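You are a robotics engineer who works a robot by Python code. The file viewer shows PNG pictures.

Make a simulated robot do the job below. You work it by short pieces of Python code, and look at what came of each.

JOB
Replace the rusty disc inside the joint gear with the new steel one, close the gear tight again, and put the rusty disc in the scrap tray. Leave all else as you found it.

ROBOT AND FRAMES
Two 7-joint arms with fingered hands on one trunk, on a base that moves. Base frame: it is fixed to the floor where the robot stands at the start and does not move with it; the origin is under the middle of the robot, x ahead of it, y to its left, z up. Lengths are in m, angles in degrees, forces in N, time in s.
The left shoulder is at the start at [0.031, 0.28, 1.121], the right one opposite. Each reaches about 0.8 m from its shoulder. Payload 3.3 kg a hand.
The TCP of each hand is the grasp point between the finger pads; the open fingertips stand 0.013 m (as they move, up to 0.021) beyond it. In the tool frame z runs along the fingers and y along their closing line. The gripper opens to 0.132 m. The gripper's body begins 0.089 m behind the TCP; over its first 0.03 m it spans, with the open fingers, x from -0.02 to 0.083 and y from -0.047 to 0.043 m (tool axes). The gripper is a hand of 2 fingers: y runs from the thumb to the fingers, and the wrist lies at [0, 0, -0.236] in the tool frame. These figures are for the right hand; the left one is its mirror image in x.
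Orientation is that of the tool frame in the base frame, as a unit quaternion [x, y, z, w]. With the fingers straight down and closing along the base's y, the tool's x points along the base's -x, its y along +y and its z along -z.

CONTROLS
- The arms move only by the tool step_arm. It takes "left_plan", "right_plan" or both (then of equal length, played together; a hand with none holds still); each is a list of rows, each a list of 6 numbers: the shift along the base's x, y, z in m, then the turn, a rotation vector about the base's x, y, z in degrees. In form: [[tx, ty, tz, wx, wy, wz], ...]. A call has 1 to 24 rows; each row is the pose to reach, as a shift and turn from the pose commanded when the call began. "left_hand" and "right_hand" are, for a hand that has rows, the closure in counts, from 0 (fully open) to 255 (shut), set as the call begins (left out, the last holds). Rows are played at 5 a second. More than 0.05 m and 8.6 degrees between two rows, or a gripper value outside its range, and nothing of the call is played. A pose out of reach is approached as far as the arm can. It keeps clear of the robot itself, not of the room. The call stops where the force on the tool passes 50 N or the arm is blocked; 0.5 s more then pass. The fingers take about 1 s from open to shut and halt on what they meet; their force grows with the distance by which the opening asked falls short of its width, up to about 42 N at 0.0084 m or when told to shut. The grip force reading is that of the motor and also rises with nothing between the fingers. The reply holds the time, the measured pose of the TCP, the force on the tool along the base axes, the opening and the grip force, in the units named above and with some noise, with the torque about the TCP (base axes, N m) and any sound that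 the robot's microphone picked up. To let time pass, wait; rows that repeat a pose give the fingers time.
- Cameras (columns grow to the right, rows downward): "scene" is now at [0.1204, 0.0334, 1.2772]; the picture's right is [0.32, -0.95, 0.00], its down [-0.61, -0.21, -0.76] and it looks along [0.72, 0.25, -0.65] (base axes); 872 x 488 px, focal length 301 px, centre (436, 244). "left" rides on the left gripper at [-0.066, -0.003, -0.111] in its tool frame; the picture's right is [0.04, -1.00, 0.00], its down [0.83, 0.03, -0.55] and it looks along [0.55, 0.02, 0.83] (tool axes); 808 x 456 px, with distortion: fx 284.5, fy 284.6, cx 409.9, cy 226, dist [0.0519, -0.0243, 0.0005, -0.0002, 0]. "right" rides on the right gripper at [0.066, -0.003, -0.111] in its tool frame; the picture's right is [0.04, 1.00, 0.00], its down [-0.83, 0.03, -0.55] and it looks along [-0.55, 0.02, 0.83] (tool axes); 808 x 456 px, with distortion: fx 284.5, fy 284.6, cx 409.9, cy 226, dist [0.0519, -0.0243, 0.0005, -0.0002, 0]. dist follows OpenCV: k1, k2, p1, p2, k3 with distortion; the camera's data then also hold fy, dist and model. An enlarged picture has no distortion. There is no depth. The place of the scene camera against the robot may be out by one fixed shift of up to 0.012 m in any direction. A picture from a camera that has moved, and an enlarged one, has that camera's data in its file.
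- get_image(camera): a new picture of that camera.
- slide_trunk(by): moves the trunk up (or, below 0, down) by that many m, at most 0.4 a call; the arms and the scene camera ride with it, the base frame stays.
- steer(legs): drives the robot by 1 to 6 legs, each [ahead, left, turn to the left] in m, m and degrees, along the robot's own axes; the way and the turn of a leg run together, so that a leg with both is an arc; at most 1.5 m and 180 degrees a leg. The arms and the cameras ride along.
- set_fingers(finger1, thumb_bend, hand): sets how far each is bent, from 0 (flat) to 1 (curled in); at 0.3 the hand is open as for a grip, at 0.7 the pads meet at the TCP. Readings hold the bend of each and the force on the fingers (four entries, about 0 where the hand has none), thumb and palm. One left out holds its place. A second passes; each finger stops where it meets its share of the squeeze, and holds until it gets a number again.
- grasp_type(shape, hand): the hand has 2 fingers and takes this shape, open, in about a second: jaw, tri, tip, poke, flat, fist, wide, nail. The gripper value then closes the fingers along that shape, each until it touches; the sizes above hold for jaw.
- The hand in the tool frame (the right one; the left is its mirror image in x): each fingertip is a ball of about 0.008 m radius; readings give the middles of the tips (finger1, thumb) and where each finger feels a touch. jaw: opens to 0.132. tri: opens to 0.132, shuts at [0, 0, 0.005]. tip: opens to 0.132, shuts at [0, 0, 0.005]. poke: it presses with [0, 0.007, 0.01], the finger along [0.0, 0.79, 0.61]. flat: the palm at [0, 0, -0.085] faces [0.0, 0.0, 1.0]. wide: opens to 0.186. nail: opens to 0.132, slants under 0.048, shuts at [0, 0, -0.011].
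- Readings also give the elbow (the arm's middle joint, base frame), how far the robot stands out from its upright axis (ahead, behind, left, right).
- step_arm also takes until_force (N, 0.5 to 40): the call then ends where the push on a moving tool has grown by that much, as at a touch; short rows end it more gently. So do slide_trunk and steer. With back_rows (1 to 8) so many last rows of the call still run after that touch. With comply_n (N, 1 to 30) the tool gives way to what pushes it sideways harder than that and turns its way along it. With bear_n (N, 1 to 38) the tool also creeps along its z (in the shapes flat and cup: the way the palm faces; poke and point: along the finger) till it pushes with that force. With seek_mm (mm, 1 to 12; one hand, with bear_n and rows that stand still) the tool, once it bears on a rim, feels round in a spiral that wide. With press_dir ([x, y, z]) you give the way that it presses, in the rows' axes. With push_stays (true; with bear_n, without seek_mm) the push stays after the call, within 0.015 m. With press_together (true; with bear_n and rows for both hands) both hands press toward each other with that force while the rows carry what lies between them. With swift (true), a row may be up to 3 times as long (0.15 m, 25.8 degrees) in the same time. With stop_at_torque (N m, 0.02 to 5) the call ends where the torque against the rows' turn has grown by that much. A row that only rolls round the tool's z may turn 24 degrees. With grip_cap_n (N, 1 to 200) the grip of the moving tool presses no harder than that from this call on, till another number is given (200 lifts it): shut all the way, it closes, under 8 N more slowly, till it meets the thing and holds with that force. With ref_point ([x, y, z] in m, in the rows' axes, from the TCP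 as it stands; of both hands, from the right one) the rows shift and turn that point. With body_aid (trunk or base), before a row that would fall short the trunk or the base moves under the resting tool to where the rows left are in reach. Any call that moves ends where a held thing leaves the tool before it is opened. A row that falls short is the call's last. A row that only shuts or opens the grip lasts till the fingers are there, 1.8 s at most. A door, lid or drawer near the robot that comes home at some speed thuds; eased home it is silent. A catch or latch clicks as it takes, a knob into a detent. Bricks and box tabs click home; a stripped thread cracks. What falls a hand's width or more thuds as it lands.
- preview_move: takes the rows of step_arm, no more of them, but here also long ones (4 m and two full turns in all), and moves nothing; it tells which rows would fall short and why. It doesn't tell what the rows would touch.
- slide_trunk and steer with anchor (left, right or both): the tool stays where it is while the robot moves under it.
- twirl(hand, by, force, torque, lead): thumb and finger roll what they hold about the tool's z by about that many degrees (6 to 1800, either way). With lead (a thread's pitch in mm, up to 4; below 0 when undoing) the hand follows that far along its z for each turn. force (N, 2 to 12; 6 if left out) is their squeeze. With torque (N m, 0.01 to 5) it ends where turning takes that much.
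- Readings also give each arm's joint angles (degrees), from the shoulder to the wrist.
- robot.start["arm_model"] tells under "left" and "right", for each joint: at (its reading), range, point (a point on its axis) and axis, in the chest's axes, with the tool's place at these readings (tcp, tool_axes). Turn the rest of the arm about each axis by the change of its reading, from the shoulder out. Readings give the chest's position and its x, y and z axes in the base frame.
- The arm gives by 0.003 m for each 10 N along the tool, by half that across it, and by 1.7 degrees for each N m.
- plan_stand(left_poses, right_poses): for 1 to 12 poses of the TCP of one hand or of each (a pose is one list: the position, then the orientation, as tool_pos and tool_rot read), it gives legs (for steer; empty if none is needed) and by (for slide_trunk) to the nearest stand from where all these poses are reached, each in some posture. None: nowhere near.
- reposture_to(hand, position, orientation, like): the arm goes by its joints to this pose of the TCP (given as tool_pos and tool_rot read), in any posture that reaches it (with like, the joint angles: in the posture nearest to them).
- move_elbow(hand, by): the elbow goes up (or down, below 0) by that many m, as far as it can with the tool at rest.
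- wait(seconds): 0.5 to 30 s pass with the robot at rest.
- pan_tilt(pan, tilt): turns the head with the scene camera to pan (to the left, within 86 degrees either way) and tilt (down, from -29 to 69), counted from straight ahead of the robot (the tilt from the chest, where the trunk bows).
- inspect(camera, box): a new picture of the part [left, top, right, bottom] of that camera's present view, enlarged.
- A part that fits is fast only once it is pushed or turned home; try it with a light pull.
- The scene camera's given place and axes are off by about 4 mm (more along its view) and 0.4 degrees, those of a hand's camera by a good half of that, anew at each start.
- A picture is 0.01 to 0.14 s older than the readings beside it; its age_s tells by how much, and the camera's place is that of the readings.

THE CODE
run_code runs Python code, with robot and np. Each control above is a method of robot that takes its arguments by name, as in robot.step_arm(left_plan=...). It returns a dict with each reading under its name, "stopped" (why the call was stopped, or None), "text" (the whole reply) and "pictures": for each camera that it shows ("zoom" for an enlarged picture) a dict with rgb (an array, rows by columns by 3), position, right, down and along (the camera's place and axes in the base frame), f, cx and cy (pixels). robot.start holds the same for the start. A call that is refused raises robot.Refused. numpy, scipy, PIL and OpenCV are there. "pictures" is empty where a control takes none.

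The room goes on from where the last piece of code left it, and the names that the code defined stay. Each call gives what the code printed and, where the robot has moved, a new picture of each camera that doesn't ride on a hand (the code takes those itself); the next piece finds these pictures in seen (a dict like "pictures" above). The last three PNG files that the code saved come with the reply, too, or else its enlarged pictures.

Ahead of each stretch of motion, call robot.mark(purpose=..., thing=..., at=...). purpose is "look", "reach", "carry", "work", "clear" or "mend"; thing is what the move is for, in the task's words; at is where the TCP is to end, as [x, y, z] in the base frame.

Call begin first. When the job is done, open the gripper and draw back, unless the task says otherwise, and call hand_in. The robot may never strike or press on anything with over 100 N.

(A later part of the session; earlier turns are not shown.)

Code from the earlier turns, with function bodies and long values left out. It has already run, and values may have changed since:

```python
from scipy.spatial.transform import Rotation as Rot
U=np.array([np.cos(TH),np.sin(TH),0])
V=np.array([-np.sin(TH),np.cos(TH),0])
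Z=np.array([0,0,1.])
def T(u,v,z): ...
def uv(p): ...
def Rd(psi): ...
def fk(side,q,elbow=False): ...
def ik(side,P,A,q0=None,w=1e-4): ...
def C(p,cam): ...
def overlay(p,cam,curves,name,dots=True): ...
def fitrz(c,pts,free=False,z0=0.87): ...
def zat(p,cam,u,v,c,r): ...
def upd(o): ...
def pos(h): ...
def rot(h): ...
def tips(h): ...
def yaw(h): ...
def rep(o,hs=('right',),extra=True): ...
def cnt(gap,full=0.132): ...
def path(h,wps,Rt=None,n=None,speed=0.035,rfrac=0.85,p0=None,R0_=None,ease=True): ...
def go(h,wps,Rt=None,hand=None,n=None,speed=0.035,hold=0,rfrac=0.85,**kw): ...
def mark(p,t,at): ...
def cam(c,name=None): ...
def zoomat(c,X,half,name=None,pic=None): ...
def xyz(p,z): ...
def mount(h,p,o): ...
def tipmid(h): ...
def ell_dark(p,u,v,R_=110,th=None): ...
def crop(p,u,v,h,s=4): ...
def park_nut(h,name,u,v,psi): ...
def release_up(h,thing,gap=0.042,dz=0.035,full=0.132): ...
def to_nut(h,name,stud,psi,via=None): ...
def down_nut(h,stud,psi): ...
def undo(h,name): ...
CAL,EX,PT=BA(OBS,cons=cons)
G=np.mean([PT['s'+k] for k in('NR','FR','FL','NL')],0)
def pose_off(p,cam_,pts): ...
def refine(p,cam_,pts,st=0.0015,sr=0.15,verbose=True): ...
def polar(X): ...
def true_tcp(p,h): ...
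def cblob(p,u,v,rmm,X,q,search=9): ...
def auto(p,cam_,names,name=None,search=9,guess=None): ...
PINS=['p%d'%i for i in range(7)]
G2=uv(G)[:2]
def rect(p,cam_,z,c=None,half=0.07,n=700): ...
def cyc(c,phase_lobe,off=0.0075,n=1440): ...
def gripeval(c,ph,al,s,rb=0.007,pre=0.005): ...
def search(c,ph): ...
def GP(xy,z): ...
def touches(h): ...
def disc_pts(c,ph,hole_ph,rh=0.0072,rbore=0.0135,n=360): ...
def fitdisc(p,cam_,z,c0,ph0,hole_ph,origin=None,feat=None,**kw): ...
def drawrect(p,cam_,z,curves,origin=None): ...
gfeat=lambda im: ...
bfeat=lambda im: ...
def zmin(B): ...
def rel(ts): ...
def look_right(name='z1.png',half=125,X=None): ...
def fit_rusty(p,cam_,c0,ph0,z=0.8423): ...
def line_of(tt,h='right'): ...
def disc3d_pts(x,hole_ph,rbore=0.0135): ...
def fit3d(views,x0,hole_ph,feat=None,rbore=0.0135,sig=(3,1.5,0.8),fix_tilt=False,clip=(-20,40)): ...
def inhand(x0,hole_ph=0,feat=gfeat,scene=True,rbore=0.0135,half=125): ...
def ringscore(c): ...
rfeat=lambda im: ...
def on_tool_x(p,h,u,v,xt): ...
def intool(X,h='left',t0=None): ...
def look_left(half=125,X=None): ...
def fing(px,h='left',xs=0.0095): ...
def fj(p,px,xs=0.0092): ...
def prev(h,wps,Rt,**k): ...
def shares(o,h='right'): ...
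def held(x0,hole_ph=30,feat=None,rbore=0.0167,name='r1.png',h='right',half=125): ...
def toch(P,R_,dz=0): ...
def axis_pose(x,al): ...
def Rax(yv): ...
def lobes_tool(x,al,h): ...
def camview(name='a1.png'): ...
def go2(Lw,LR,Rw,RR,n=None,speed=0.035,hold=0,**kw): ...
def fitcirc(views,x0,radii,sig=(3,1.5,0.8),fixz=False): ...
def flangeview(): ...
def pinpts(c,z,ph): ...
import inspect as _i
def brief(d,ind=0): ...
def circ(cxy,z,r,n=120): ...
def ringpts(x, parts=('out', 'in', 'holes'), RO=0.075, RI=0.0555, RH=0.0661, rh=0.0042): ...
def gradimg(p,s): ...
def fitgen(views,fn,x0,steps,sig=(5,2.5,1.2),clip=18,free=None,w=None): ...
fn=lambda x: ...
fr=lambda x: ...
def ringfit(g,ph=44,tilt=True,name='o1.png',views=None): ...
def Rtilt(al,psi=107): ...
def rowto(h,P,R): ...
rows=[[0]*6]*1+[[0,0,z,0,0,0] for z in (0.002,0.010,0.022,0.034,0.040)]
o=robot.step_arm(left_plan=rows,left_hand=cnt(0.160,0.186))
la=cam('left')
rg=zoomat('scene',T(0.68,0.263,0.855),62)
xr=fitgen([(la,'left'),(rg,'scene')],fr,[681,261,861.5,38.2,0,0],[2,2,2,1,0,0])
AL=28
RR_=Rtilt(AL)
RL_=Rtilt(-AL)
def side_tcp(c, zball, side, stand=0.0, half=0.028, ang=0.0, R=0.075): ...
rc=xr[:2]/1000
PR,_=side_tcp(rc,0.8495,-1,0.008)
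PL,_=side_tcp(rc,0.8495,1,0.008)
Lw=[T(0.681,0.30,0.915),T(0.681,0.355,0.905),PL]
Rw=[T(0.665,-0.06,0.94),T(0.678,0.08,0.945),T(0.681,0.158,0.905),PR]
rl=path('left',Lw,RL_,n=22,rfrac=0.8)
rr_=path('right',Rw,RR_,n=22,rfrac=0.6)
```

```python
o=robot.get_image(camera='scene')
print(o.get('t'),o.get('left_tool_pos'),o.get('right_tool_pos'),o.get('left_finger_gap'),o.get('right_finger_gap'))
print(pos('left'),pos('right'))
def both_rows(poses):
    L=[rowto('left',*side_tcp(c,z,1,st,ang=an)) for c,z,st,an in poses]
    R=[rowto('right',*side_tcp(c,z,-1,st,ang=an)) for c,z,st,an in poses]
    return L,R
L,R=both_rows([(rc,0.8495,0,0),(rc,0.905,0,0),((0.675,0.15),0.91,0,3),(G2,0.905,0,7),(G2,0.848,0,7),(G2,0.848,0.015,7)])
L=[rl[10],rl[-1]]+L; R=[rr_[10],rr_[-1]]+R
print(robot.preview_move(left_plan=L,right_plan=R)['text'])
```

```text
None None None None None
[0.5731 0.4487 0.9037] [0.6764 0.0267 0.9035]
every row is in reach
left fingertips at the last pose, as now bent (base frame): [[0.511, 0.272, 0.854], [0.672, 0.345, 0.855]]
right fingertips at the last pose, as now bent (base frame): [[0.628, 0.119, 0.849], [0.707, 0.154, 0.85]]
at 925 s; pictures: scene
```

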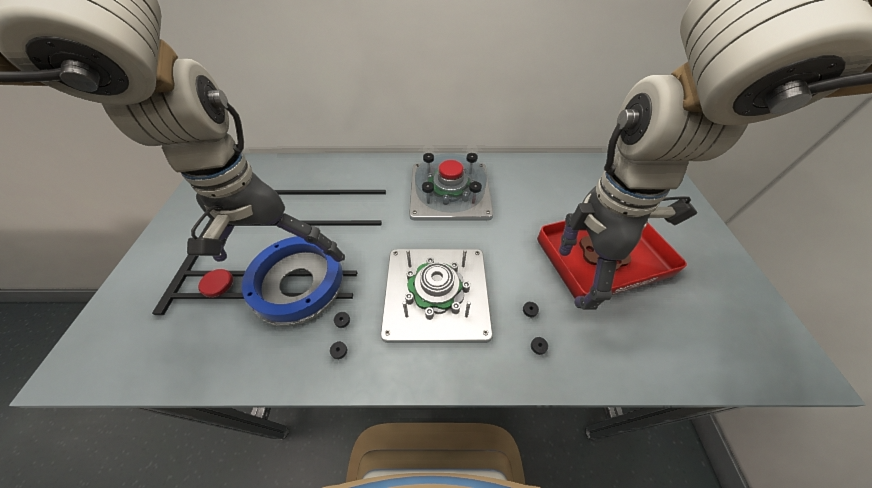

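```python
mark('reach','blue ring',PL)
o=robot.step_arm(left_plan=rl,right_plan=rr_,left_hand=cnt(0.040,0.186),right_hand=cnt(0.040)); rep(o,('left','right'))
la=cam('left'); ra=cam('right')
rg=zoomat('scene',T(0.68,0.263,0.855),75)
for vw in ([(la,'left')],[(ra,'right')],[(rg,'scene')]):
    x=fitgen(vw,fr,[681.8,262.4,861.6,38.3,0,0],[2,2,2,1,0,0],sig=(4,2,1));print(vw[0][1],x.round(2))
overlay(la,'left',fr(xr),'o1.png');overlay(ra,'right',fr(xr),'o2.png');overlay(rg,'scene',fr(xr),'o3.png')
```

```text
t 929.9 stopped: None
  > left joints allow a turn about the tool's z of: [130.0, -220.0]
  > right joints allow a turn about the tool's z of: [200.0, -70.0]
  > stops so far: 2, the hardest at 76 N
  left uvz [0.6837 0.3497 0.8529] yaw 107.5 zaxis [ 0.002 -0.475 -0.88 ] F [-0.4, 0.4, 0.0] Tq [0.05, -0.03, -0.02] gap 0.0399 grip 0.0 [0.1, 0.0, 0.0, 0.0, 0.0, 0.0]
    tips [[0.0003, 0.0273, 0.0047], [0.0006, -0.0279, 0.0046]] q [113.6, 61.2, -123.1, 100.2, -54.8, 29.0, -46.6]
  right uvz [0.6812 0.1775 0.8552] yaw 107.0 zaxis [ 0.003  0.469 -0.883] F [0.4, 0.0, -0.8] Tq [0.01, 0.01, 0.0] gap 0.0389 grip 0.1 [0.0, 0.1, 0.0, 0.1, 0.0, 0.0]
    tips [[0.0002, 0.0278, 0.0048], [-0.0002, -0.0279, 0.0052]] q [101.5, -13.6, -107.7, 70.8, -45.0, 14.8, 2.7]
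left [680.72 260.24 860.32  38.02   0.     0.  ]
right [681.36 261.91 861.41  42.75   0.     0.  ]
scene [681.79 262.3  862.2   38.26   0.     0.  ]
at 930 s; pictures: scene, o1.png, o2.png, o3.png
```

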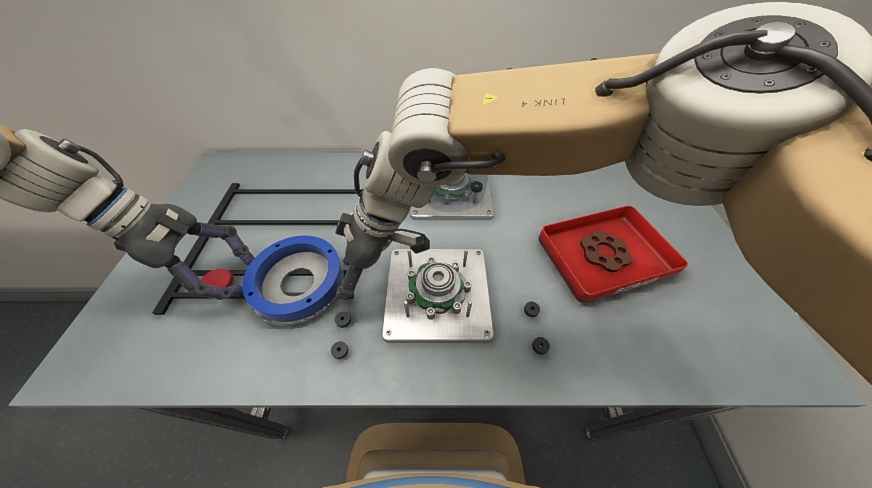

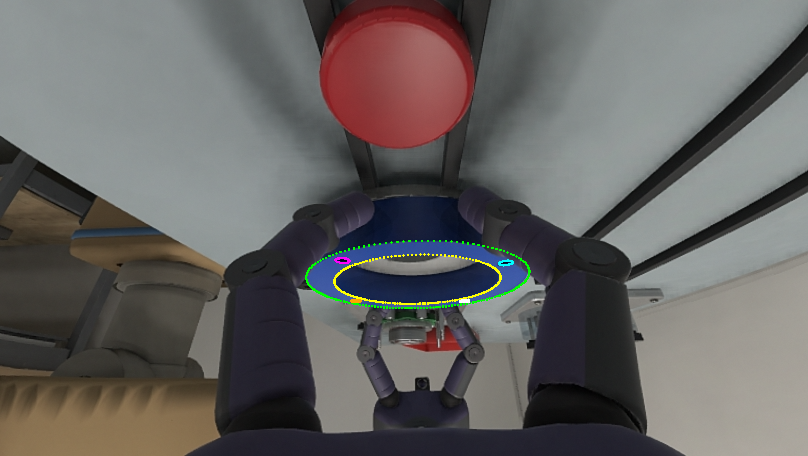

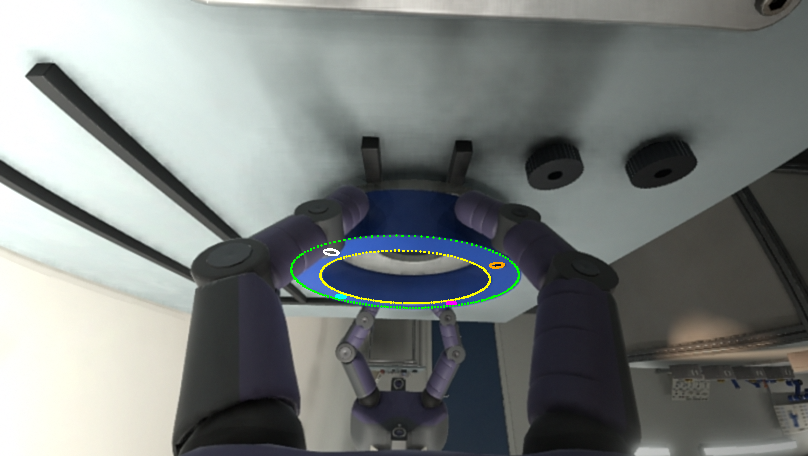

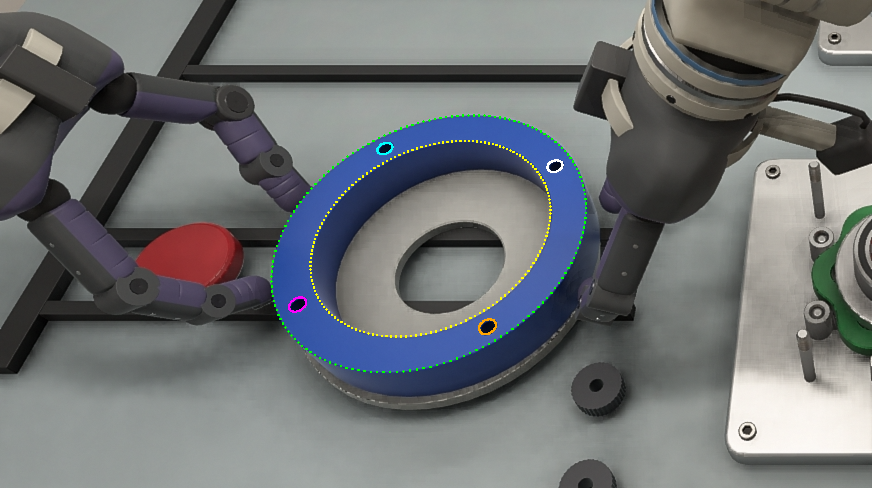

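```python
dL=-0.0025*U-0.0075*V+0.0005*Z; dR=0.003*V-0.001*Z
o=robot.step_arm(left_plan=[[*(dL*k),0,0,0] for k in (0.5,1)],right_plan=[[*(dR*k),0,0,0] for k in (0.5,1)]); rep(o,('left','right'))
cen=T(*rc,0.8495)
o=robot.step_arm(left_plan=[[0]*6]*6,right_plan=[[0]*6]*6,bear_n=20,press_together=True,ref_point=list(cen-pos('right'))); rep(o,('left','right'))
print(o['text'][:300])
def ring3(x0,tilt=1,names=('o1.png','o2.png','o3.png'),half=62,ref=False):
    X=T(x0[0]/1000,x0[1]/1000,x0[2]/1000-0.01)
    la=cam('left'); ra=cam('right'); rg=zoomat('scene',X,half)
    x=fitgen([(rg,'scene')],fr,x0,[2,2,2,1,tilt,tilt],sig=(5,2.5,1.2));print('scene',x.round(2))
    x=fitgen([(rg,'scene'),(la,'left'),(ra,'right')],fr,x,[2,2,2,1,tilt,tilt],sig=(3,1.5,1));print('all',x.round(2))
    for p_,c_,n_ in zip((la,ra,rg),('left','right','scene'),names):
        if n_: overlay(p_,c_,fr(x),n_)
    return x,la,ra,rg
x,la,ra,rg=ring3([681.8,262.4,861.6,38.3,0,0])
```

```text
t 930.8 stopped: None
  > left joints allow a turn about the tool's z of: [130.0, -220.0]
  > right joints allow a turn about the tool's z of: [200.0, -70.0]
  > stops so far: 2, the hardest at 76 N
  left uvz [0.6799 0.343  0.854 ] yaw 107.5 zaxis [ 0.002 -0.475 -0.88 ] F [-0.7, -0.2, -0.4] Tq [-0.03, 0.01, 0.02] gap 0.0399 grip 0.2 [0.1, 0.1, 0.0, 0.1, 0.0, 0.1]
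    tips [[0.0003, 0.0273, 0.0047], [0.0006, -0.0279, 0.0046]] q [113.5, 61.3, -122.5, 102.0, -54.6, 28.0, -45.0]
  right uvz [0.6821 0.1784 0.855 ] yaw 107.0 zaxis [ 0.003  0.469 -0.883] F [0.6, 0.4, 0.3] Tq [0.01, -0.02, 0.02] gap 0.0389 grip 0.1 [0.0, 0.0, 0.1, 0.1, 0.0, 0.1]
    tips [[0.0002, 0.0278, 0.0048], [-0.0002, -0.0279, 0.0052]] q [101.4, -14.1, -107.8, 70.2, -45.0, 14.9, 2.7]
t 932.5 stopped: None
  > left_mean force: [-4.79, 16.52, 1.0]
  > left_touch: [[0.004, 0.0281, 0.0131], [0.0044, -0.033, 0.012]]
  > right_mean force: [3.92, -16.32, 2.03]
  > right_touch: [[-0.0028, 0.0134, 0.0097], [-0.0041, -0.018, 0.0106]]
  > left joints allow a turn about the tool's z of: [130.0, -220.0]
  > right joints allow a turn about the tool's z of: [160.0, -40.0]
  > stops so far: 2, the hardest at 76 N
  left uvz [0.6803 0.3399 0.8532] yaw 108.0 zaxis [ 0.006 -0.463 -0.887] F [-7.2, 22.6, 1.3] Tq [0.18, 0.04, 0.05] gap 0.0446 grip 6.8 [12.7, 0.1, 0.0, 0.0, 18.9, 0.1]
    tips [[0.0003, 0.0282, 0.0044], [0.0008, -0.0304, 0.0031]] q [113.3, 60.7, -121.9, 102.8, -54.9, 26.7, -43.2]
  right uvz [0.6826 0.1815 0.8542] yaw 106.7 zaxis [ 0.007  0.452 -0.892] F [5.7, -22.6, 2.6] Tq [-0.15, -0.12, -0.01] gap 0.0306 grip 4.3 [14.1, 0.0, 0.1, 0.0, 9.7, 0.0]
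    tips [[0.0002, 0.0146, 0.001], [0.0002, -0.0173, 0.0016]] q [101.5, -15.9, -108.2, 67.5, -45.9, 16.1, 2.5]
t: 932.5
left_tool_pos: [0.5512, 0.524, 0.8532]
left_tool_rot: [0.786, -0.571, 0.192, 0.141]
left_wrist_force: [-7.2, 22.6, 1.3]
left_mean force: [-4.79, 16.52, 1.0]
left_torque: [0.18, 0.04, 0.05]
left_finger_gap: 0.0446
left_finger_force: 6.8
left_shape: wide
left_bend: [0.58, 0.56]
left_finger fo
scene [683.66 262.74 862.03  36.89   0.    -0.01]
all [683.84 262.68 861.95  37.04   0.04   0.2 ]
at 932 s; pictures: scene, o1.png, o2.png, o3.png
```

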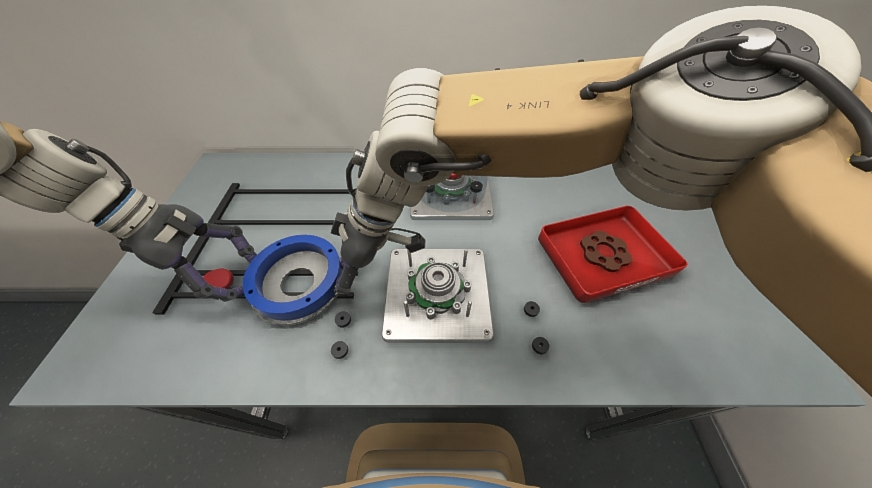

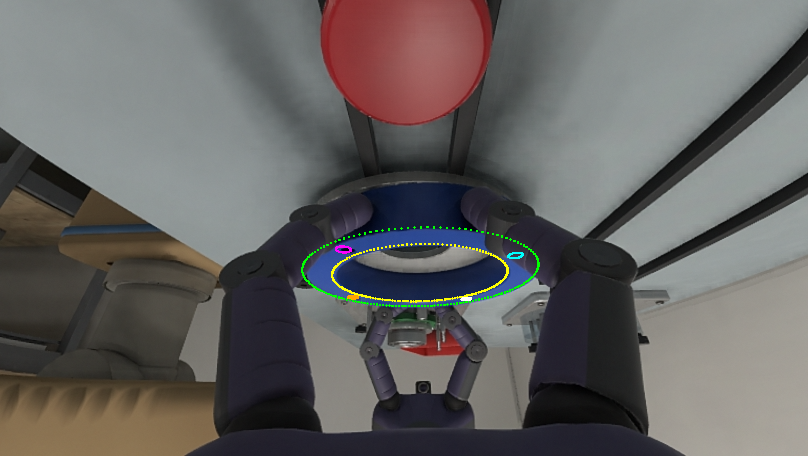

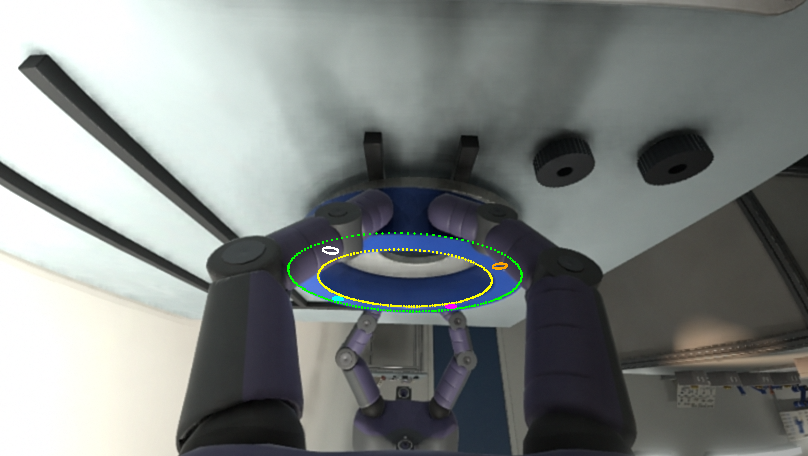

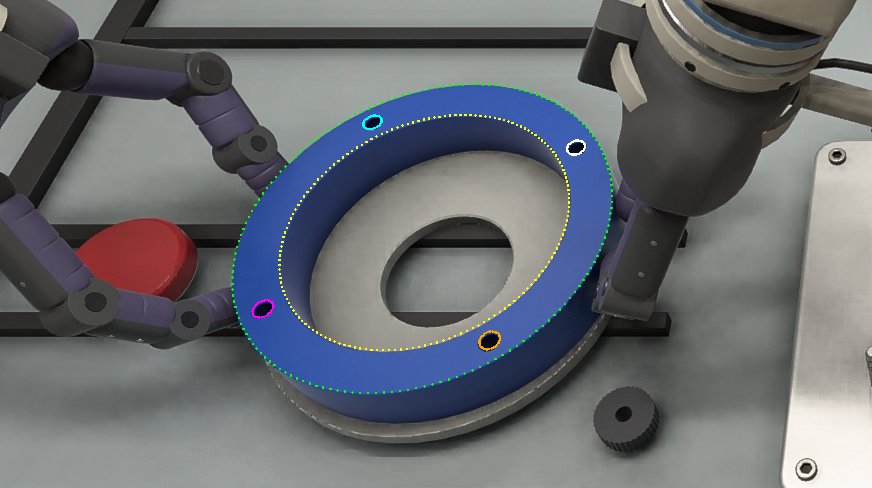

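```python
mark('carry','blue ring',side_tcp(G2,0.848,1,ang=8)[0])
def midpt(): return (pos('left')+pos('right'))/2
def both(rows,bear=22,**kw):
    rows=[list(map(float,r_)) for r_ in rows]
    o=robot.step_arm(left_plan=rows,right_plan=rows,bear_n=bear,press_together=True,ref_point=list(midpt()-pos('right')),**kw)
    rep(o,('left','right')); print('mid',uv(midpt()).round(4),'sumF',uv(np.array(o['left_wrist_force'])+np.array(o['right_wrist_force'])).round(1))
    return o
m0=uv(midpt())*1000; print('rel before',(x[:3]-m0).round(1))
o=both([[0,0,z,0,0,0] for z in (0.001,0.003,0.005,0.0075,0.010,0.010)])
x,la,ra,rg=ring3([683.8,262.7,871,37,0,0])
print('rel',(x[:3]-uv(midpt())*1000).round(1))
```

```text
rel before [2.4 2.  8.3]
t 934.1 stopped: None
  > left_touch: [[0.0045, 0.0256, 0.0133], [0.0036, -0.0292, 0.0114]]
  > right_touch: [[-0.0034, 0.0254, 0.0137], [-0.0038, -0.025, 0.0141]]
  > left joints allow a turn about the tool's z of: [130.0, -220.0]
  > right joints allow a turn about the tool's z of: [170.0, -40.0]
  > stops so far: 2, the hardest at 76 N
  left uvz [0.6797 0.339  0.8624] yaw 108.7 zaxis [ 0.006 -0.46  -0.888] F [-6.1, 19.8, -3.5] Tq [0.18, 0.11, 0.35] gap 0.0398 grip 0.9 [5.1, 0.1, 0.1, 0.0, 14.3, 0.0]
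    tips [[-0.0004, 0.0266, 0.0043], [0.0005, -0.0275, 0.004]] q [114.6, 61.3, -121.3, 103.6, -56.2, 27.0, -42.1]
  right uvz [0.6838 0.1807 0.863 ] yaw 106.2 zaxis [ 0.01   0.448 -0.894] F [6.0, -19.3, -1.9] Tq [-0.2, -0.09, -0.22] gap 0.0306 grip 1.2 [6.4, 0.0, 0.0, 0.1, 22.7, 0.0]
    tips [[-0.0003, 0.0246, 0.0058], [0.0005, -0.0213, 0.0048]] q [102.7, -15.7, -107.2, 68.0, -46.9, 16.3, 3.4]
mid [0.6818 0.2598 0.8627] sumF [ 0.1  0.5 -5.4]
scene [685.12 262.3  866.83  34.66   2.46  -0.49]
all [684.94 262.04 867.09  34.5    2.39  -0.17]
rel [3.2 2.2 4.4]
at 934 s; pictures: scene, o1.png, o2.png, o3.png
```

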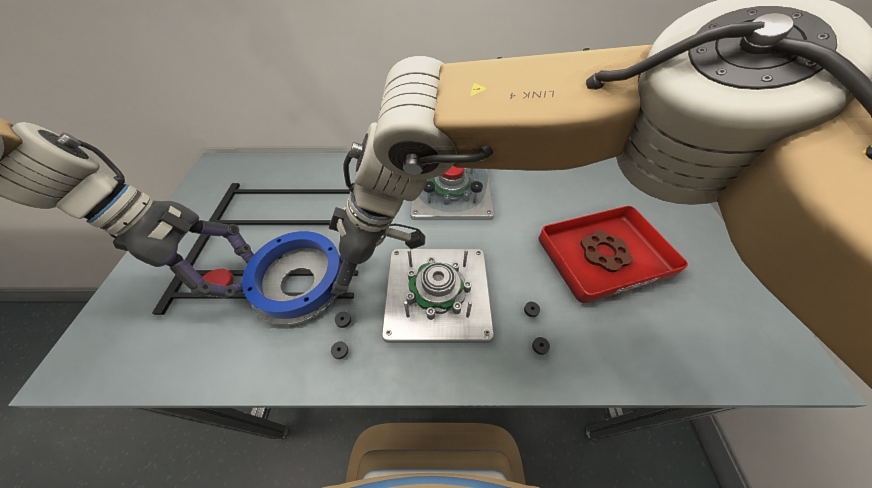

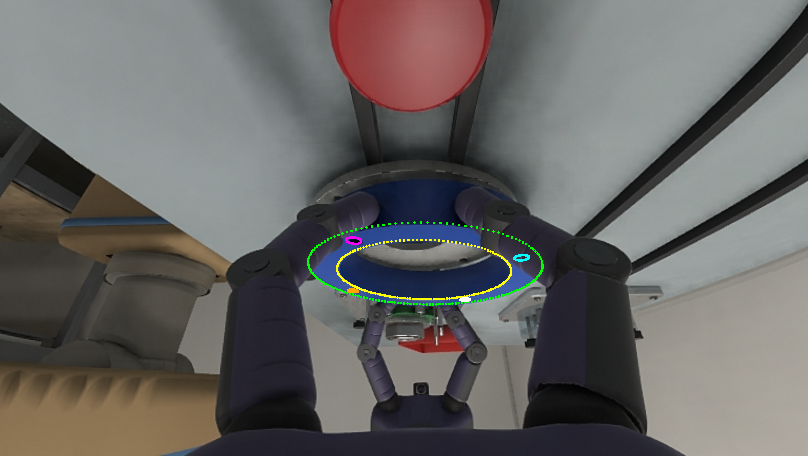

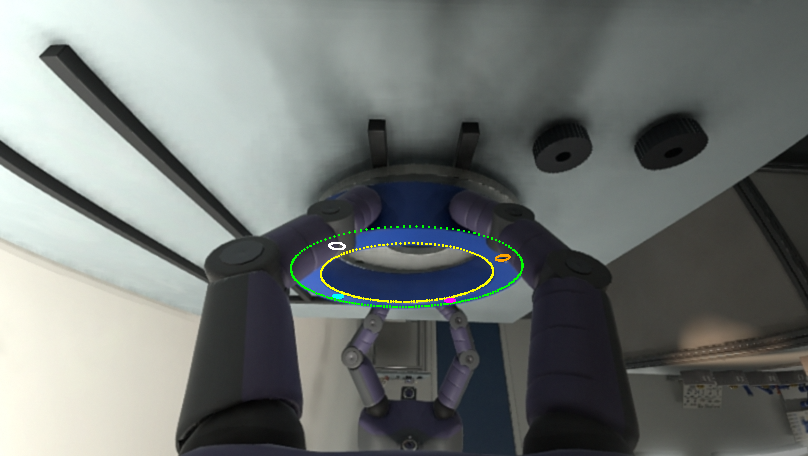

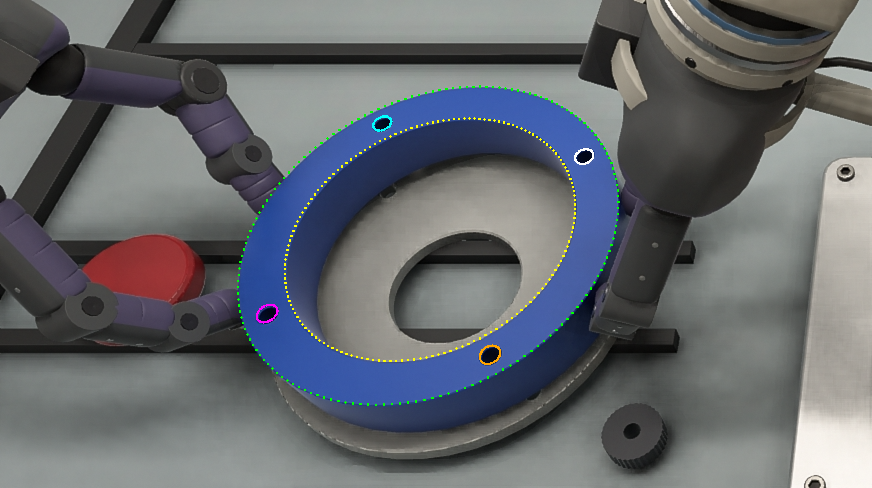

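```python
n=6
rows=[]
for i in range(1,n+1):
    s=i/n; s=s*s*(3-2*s)
    rows.append([*(0.028*Z*s),*(2.0*V*s)])
o=both(rows,bear=24)
m=uv(midpt())*1000
x,la,ra,rg=ring3([m[0]+3.2,m[1]+2.2,m[2]+4.4,34.5,0.4,0])
print('rel',(x[:3]-m).round(1))
```

```text
t 935.6 stopped: None
  > left_touch: [[0.0049, 0.026, 0.014], [0.0037, -0.0315, 0.0126]]
  > right_touch: [[-0.0038, 0.0249, 0.0139], [-0.004, -0.0264, 0.0132]]
  > left joints allow a turn about the tool's z of: [130.0, -220.0]
  > right joints allow a turn about the tool's z of: [130.0, -50.0]
  > stops so far: 2, the hardest at 76 N
  left uvz [0.6797 0.3403 0.8894] yaw 108.5 zaxis [-0.022 -0.46  -0.888] F [-7.1, 23.2, -4.3] Tq [0.26, 0.14, 0.38] gap 0.0395 grip 0.5 [5.8, 0.0, 0.0, 0.0, 17.2, 0.0]
    tips [[0.0001, 0.0264, 0.0048], [0.0002, -0.028, 0.0039]] q [118.1, 59.8, -120.0, 101.9, -61.1, 31.6, -41.5]
  right uvz [0.6855 0.182  0.8893] yaw 106.0 zaxis [-0.017  0.453 -0.892] F [6.9, -23.5, -3.0] Tq [-0.24, -0.11, -0.3] gap 0.0307 grip 0.8 [5.7, 0.0, 0.1, 0.1, 29.6, 0.1]
    tips [[-0.0003, 0.0246, 0.0058], [0.0005, -0.0213, 0.0048]] q [105.5, -15.5, -105.0, 66.6, -49.1, 20.8, 3.9]
mid [0.6826 0.2612 0.8894] sumF [-0.3 -0.2 -7.3]
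scene [684.97 262.79 893.86  34.42   1.03  -0.81]
all [685.12 263.01 893.5   34.41   0.96  -0.44]
rel [2.5 1.8 4.2]
at 936 s; pictures: scene, o1.png, o2.png, o3.png
```

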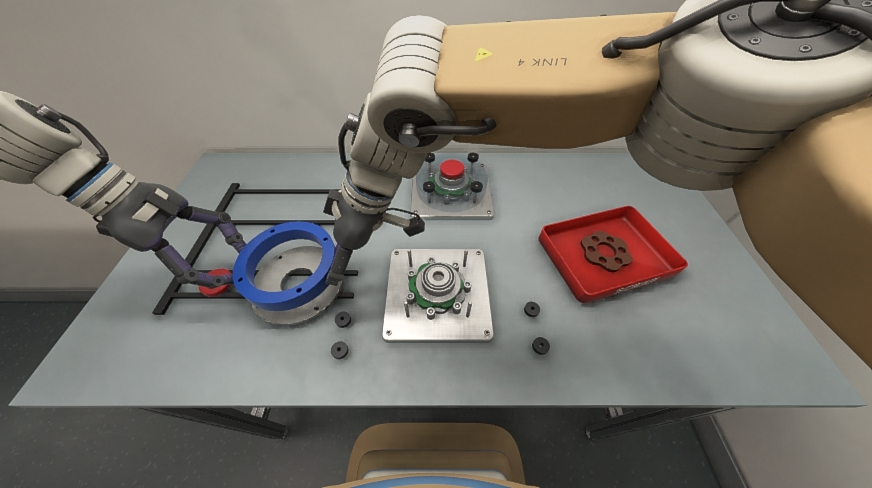

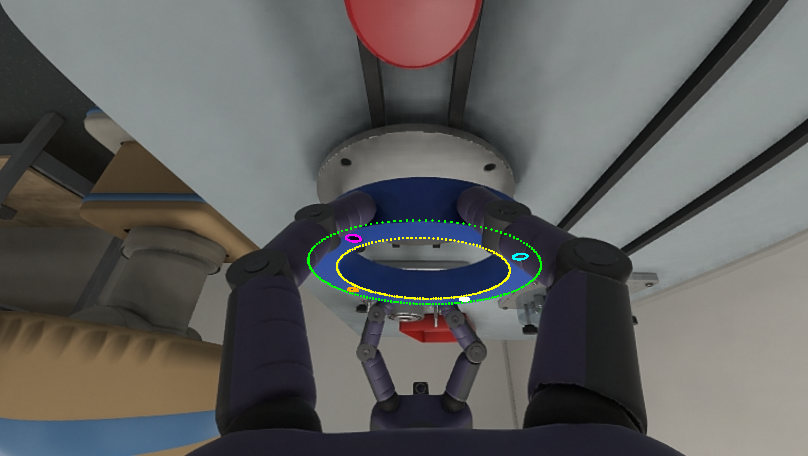

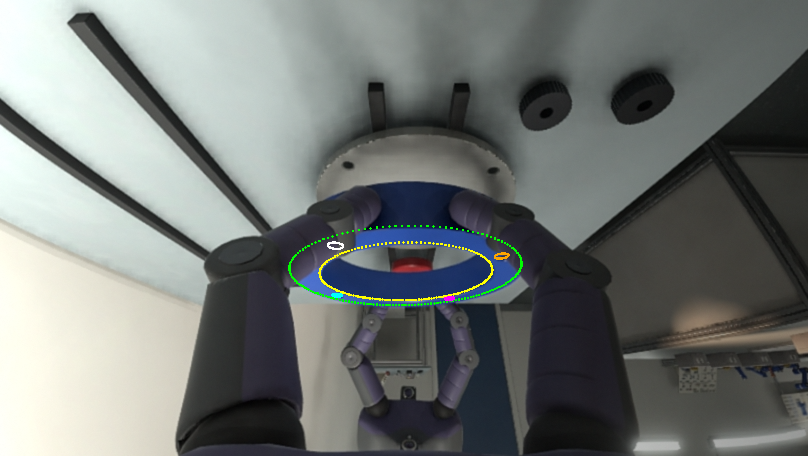

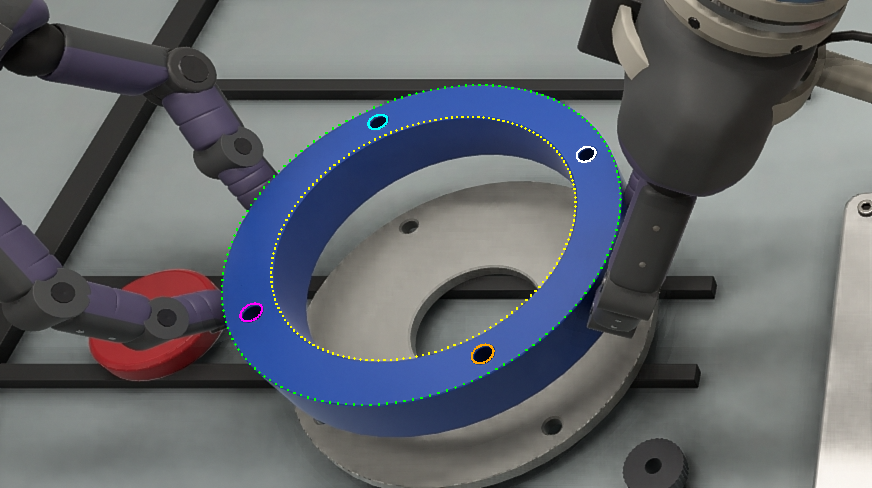

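```python
from scipy.interpolate import PchipInterpolator
def carry_rows(m0,wps,rv,n):
    P=np.vstack([m0]+wps); s=np.r_[0,np.cumsum(np.linalg.norm(np.diff(P,axis=0),axis=1))]; f=PchipInterpolator(s/s[-1],P)
    rows=[]
    for i in range(1,n+1):
        t=i/n; e=t*t*(3-2*t)
        rows.append([*(f(e)-m0),*(np.array(rv)*min(1,e/0.9))])
    return rows
rv=(Rot.from_rotvec(np.radians(10.9)*Z)*Rot.from_rotvec(np.radians(1.0*V+0.6*U))).as_rotvec(degrees=True)
rows=carry_rows(midpt(),[T(0.680,0.215,0.909),T(0.672,0.11,0.916),T(0.6642,0.024,0.9085)],rv,18)
o=both(rows,bear=24)
def ringG(g=(2.1,2.2,4.2),ph=45.3,names=('o1.png','o2.png','o3.png')):
    m=uv(midpt())*1000
    la=cam('left'); ra=cam('right'); rg=zoomat('scene',xyz(G,0.885),60)
    try: auto(rg,'scene',['sNR','sNL','sFR','sFL']+PINS,search=10)
    except Exception as e: print('auto',e)
    x=fitgen([(rg,'scene')],fr,[*(m+g),ph,0,0],[2,2,2,1,1,1],sig=(5,2.5,1.2));print('scene',(x-np.r_[G2*1000,0,0,0,0]).round(2))
    x=fitgen([(rg,'scene'),(la,'left'),(ra,'right')],fr,x,[2,2,2,1,1,1],sig=(3,1.5,1));print('all',(x-np.r_[G2*1000,0,0,0,0]).round(2),'rel',(x[:3]-m).round(1))
    for p_,c_,n_ in zip((la,ra,rg),('left','right','scene'),names):
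        if n_: overlay(p_,c_,fr(x)+[np.array([PT[k] for k in ['sNR','sNL','sFR','sFL']])],n_)
    return x,la,ra,rg
x,la,ra,rg=ringG()
```

```text
t 938.0 stopped: stopped in row 10 (left hand): the held thing left the tool; the commanded pose is now the measured one
  > left joints allow a turn about the tool's z of: [160.0, -190.0]
  > right joints allow a turn about the tool's z of: [190.0, -200.0]
  > stops so far: 2, the hardest at 76 N
  > stopped in row 10 (left hand): the held thing left the tool; the commanded pose is now the measured one
  left uvz [0.6682 0.2411 0.9186] yaw 112.9 zaxis [ 0.013 -0.471 -0.882] F [-0.3, 0.3, 0.1] Tq [0.01, -0.01, 0.02] gap 0.0403 grip 0.0 [0.1, 0.0, 0.0, 0.1, 0.0, 0.0]
    tips [[-0.0005, 0.0287, 0.0056], [-0.0003, -0.0288, 0.0043]] q [115.5, 53.2, -108.9, 116.0, -56.8, 23.0, -14.2]
  right uvz [0.6836 0.0817 0.9171] yaw 111.7 zaxis [-0.068  0.471 -0.879] F [0.7, 0.7, 0.1] Tq [-0.03, 0.02, -0.02] gap 0.0395 grip 0.1 [0.0, 0.0, 0.0, 0.1, 0.0, 0.1]
    tips [[0.0001, 0.0276, 0.0049], [0.0007, -0.0279, 0.0051]] q [108.1, 6.1, -101.7, 88.4, -50.8, 21.3, -2.5]
mid [0.6759 0.1614 0.9178] sumF [0.7 0.8 0.2]
refine scene [-0.  -0.1  0.2] [-0.   -0.05 -0.02] res 1.08
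{'sNR': 0.8, 'sNL': 1.4, 'p0': 0.3, 'p1': 0.1, 'p2': 0.2, 'p3': 0.4, 'p4': 1.1, 'p5': 0.7}
scene [ 24.63 137.83 899.39  53.31   2.46  -0.61]
all [ 27.51 137.21 903.66  55.     0.59  -0.15] rel [ 18.    2.  -14.2]
at 938 s; pictures: scene, o1.png, o2.png, o3.png
```

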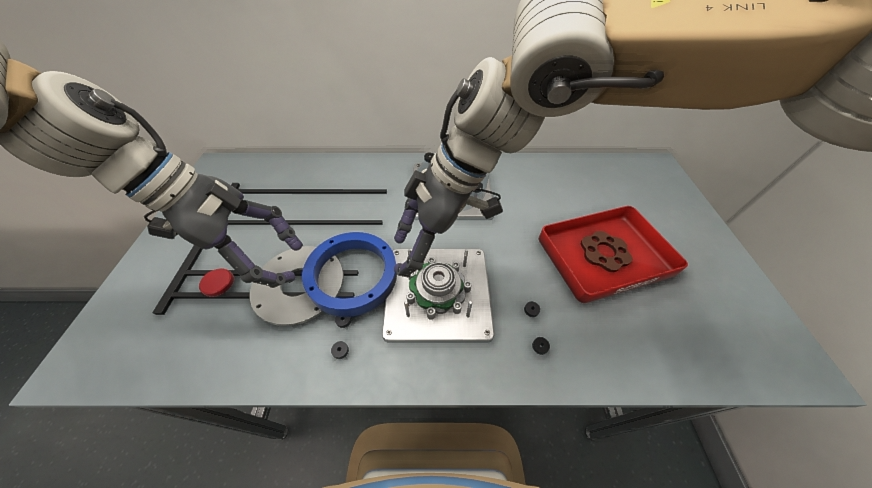

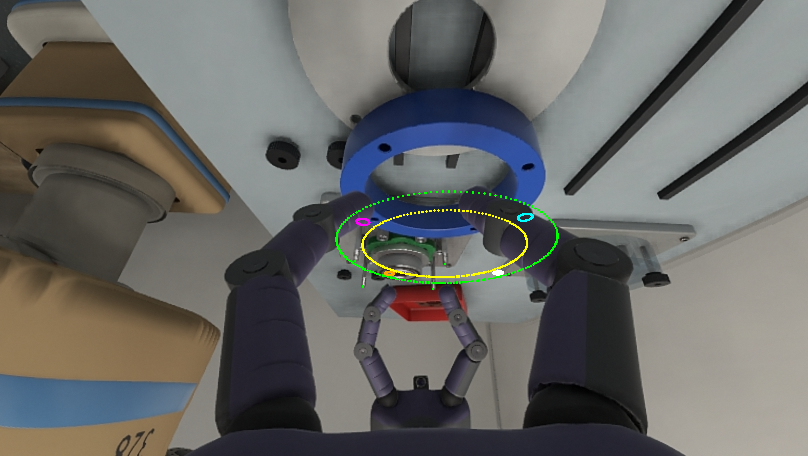

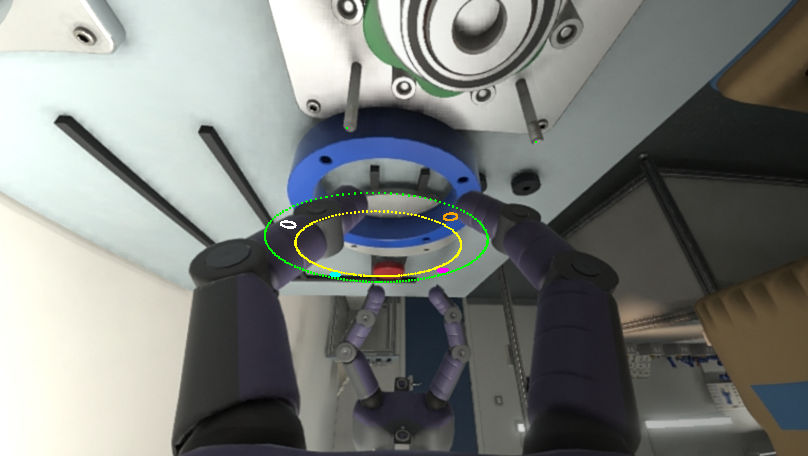

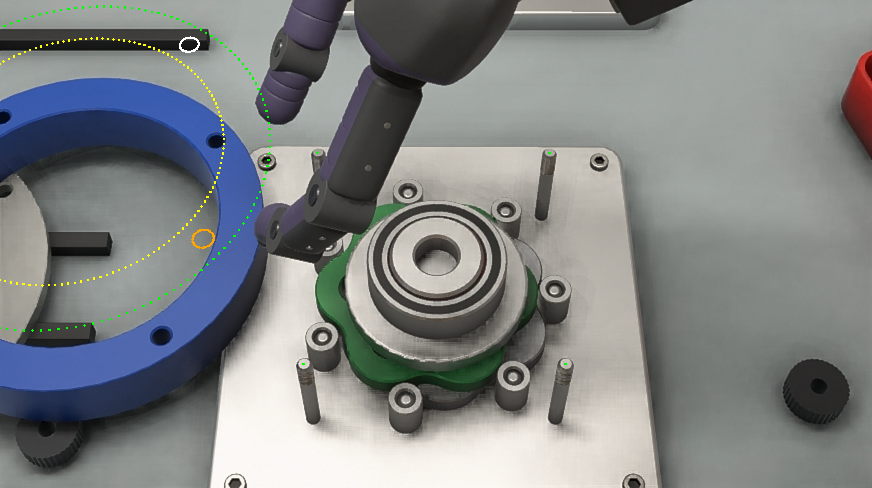

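```python
print(o['text'])
la=cam('left'); ra=cam('right'); rg=zoomat('scene',T(0.68,0.165,0.85),70)
x=fitgen([(rg,'scene')],fr,[685,160,862,45,0,0],[4,4,2,4,1,1],sig=(10,5,2.5,1.2));print(x.round(2))
x=fitgen([(rg,'scene'),(la,'left'),(ra,'right')],fr,x,[2,2,2,1,1,1],sig=(3,1.5,1));print(x.round(2))
for p_,c_,n_ in zip((la,ra,rg),('left','right','scene'),('o1.png','o2.png','o3.png')): overlay(p_,c_,fr(x),n_)
```

```text
t: 938.0
left_tool_pos: [0.5685, 0.4259, 0.9186]
left_tool_rot: [0.811, -0.532, 0.191, 0.15]
left_wrist_force: [-0.3, 0.3, 0.1]
left_torque: [0.01, -0.01, 0.02]
left_finger_gap: 0.0403
left_finger_force: 0.0
left_shape: wide
left_bend: [0.58, 0.57]
left_finger forces: [0.1, 0.0, 0.0, 0.1, 0.0, 0.0]
left_fingertips: [[-0.0005, 0.0287, 0.0056], [-0.0003, -0.0288, 0.0043]]
left_joint angles: [115.5, 53.2, -108.9, 116.0, -56.8, 23.0, -14.2]
left_elbow: [0.3325, 0.6555, 1.2046]
right_tool_pos: [0.6298, 0.278, 0.9171]
right_tool_rot: [0.8, -0.548, -0.212, -0.124]
right_wrist_force: [0.7, 0.7, 0.1]
right_torque: [-0.03, 0.02, -0.02]
right_finger_gap: 0.0395
right_finger_force: 0.1
right_shape: jaw
right_bend: [0.58, 0.58]
right_finger forces: [0.0, 0.0, 0.0, 0.1, 0.0, 0.1]
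right_fingertips: [[0.0001, 0.0276, 0.0049], [0.0007, -0.0279, 0.0051]]
right_joint angles: [108.1, 6.1, -101.7, 88.4, -50.8, 21.3, -2.5]
right_elbow: [0.6564, -0.0652, 1.2115]
left joints allow a turn about the tool's z of: [160.0, -190.0]
right joints allow a turn about the tool's z of: [190.0, -200.0]
trunk travel left (down, up): [-0.42, 0.341]
robot x, y, heading: [0.2779, 0.1143, 17.2]
stands out: [0.456, 0.289, 0.569, 0.341]
chest position: [0.289, 0.121, 1.1379]
chest axes: [[0.9542, 0.2952, -0.0479], [-0.2957, 0.9553, -0.0029], [0.0449, 0.0169, 0.9988]]
head pan, tilt: [-0.1, 52.1]
stops so far: 2, the hardest at 76 N
stopped in row 10 (left hand): the held thing left the tool; the commanded pose is now the measured one
[691.77 171.15 861.22  38.62   0.02   1.41]
[691.5  171.05 861.14  38.57  -0.15   1.77]
at 938 s; pictures: o1.png, o2.png, o3.png
```

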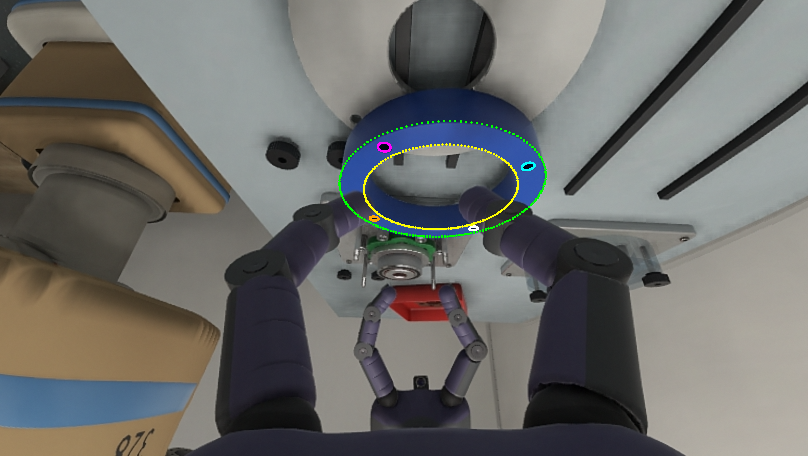

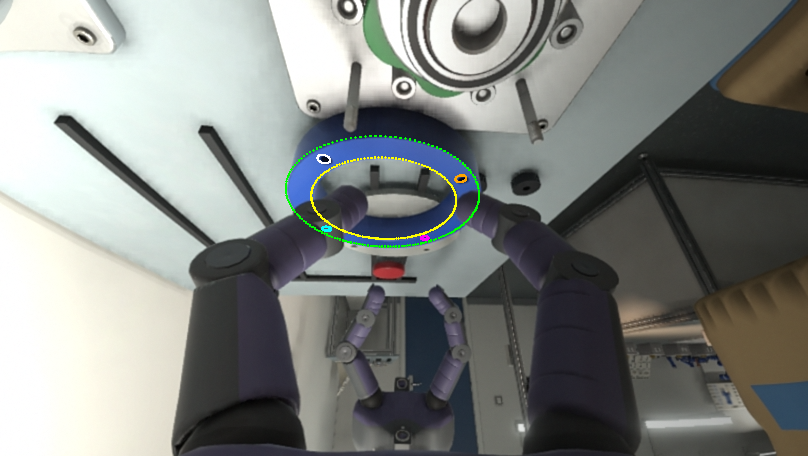

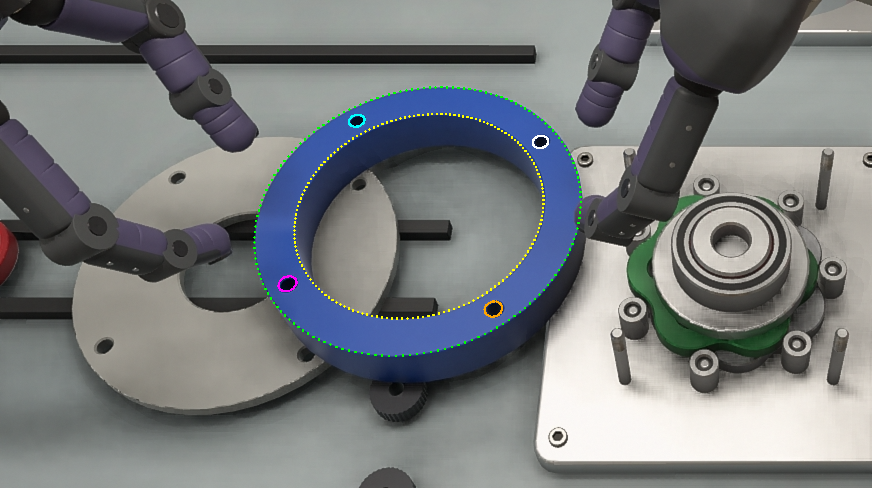

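```python
xr=x.copy(); rc=xr[:2]/1000
def pinch_tcp(c,zball,side,ang=0.0,R=0.066):
    # left (side +1) takes the near wall, right the far wall
    Rz=Rot.from_rotvec(np.radians(ang)*Z)
    Rr=Rz*Rtilt(-AL*side)
    return T(c[0],c[1],zball)+Rz.apply(-side*R*U)-0.005*Rr.apply([0,0,1]),Rr
PL,RL_=pinch_tcp(rc,0.880,1); PR,RR_=pinch_tcp(rc,0.880,-1)
print(uv(PL),uv(PR))
Lw=[T(0.635,0.215,0.912),PL]; Rw=[T(0.742,0.125,0.915),PR]
rl=path('left',Lw,RL_,n=9); rr_=path('right',Rw,RR_,n=9)
poses=[(rc,0.852,0),(rc,0.91,0),((0.68,0.1),0.912,3),(G2,0.906,6.7),(G2,0.862,6.7)]
L=rl+[rowto('left',*pinch_tcp(c,z,1,an)) for c,z,an in poses]
R=rr_+[rowto('right',*pinch_tcp(c,z,-1,an)) for c,z,an in poses]
print(robot.preview_move(left_plan=L,right_plan=R)['text'])
```

```text
[0.6255 0.1734 0.8844] [0.7575 0.1687 0.8844]
right hand would fall short: row 9, 10, 11 (row 9: the arm would meet the robot's body; short by 0.012 m and 0.0 degrees; another posture of the arm reaches the last pose; with body_aid the robot looks for a place from which the rows are in reach)
left fingertips at the last pose, as now bent (base frame): [[0.544, 0.18, 0.861], [0.596, 0.203, 0.862]]
right fingertips at the last pose, as now bent (base frame): [[0.665, 0.233, 0.862], [0.716, 0.255, 0.862]]
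at 938 s; pictures: scene
```

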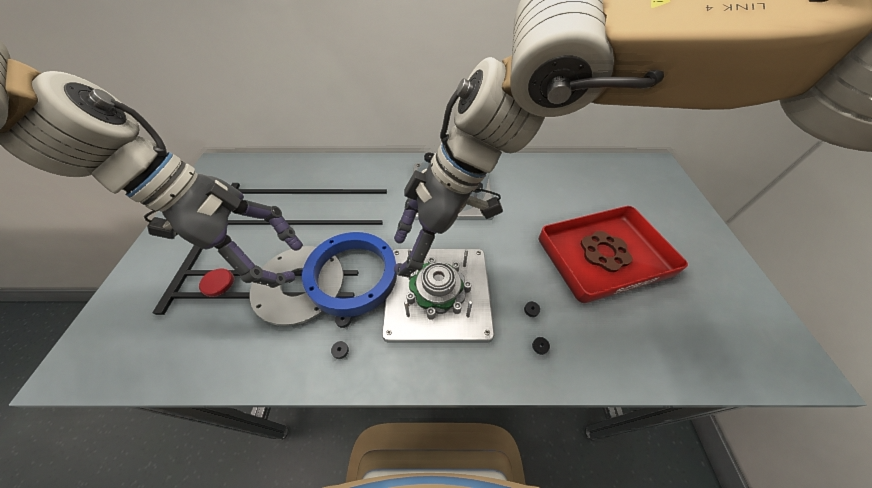

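```python
def plan(a0):
    PL,RL_=pinch_tcp(rc,0.880,1,a0); PR,RR_=pinch_tcp(rc,0.880,-1,a0)
    Lw=[T(0.640,0.225,0.912),PL]; Rw=[T(0.738,0.118,0.915),PR]
    rl=path('left',Lw,RL_,n=9); rr_=path('right',Rw,RR_,n=9)
    poses=[(rc,0.852,a0),(rc,0.91,a0),((0.68,0.1),0.912,a0+3),(G2,0.906,a0+6.7),(G2,0.862,a0+6.7)]
    L=rl+[rowto('left',*pinch_tcp(c,z,1,an)) for c,z,an in poses]
    R=rr_+[rowto('right',*pinch_tcp(c,z,-1,an)) for c,z,an in poses]
    return rl,rr_,robot.preview_move(left_plan=L,right_plan=R)['text'].split('\nleft fingertips')[0]
for a0 in (-6,-12,-18,-24,-30):
    print(a0,plan(a0)[2])
print({k:np.degrees(np.arctan2(*(uv(PT[k])[:2]-G2)[::-1])).round(1) for k in PINS})
```

```text
-6 every row is in reach
-12 every row is in reach
-18 every row is in reach
-24 every row is in reach
-30 every row is in reach
{'p0': np.float64(13.2), 'p1': np.float64(-38.3), 'p2': np.float64(-89.7), 'p3': np.float64(-141.1), 'p4': np.float64(167.4), 'p5': np.float64(116.0), 'p6': np.float64(64.6)}
at 938 s; pictures: scene
```

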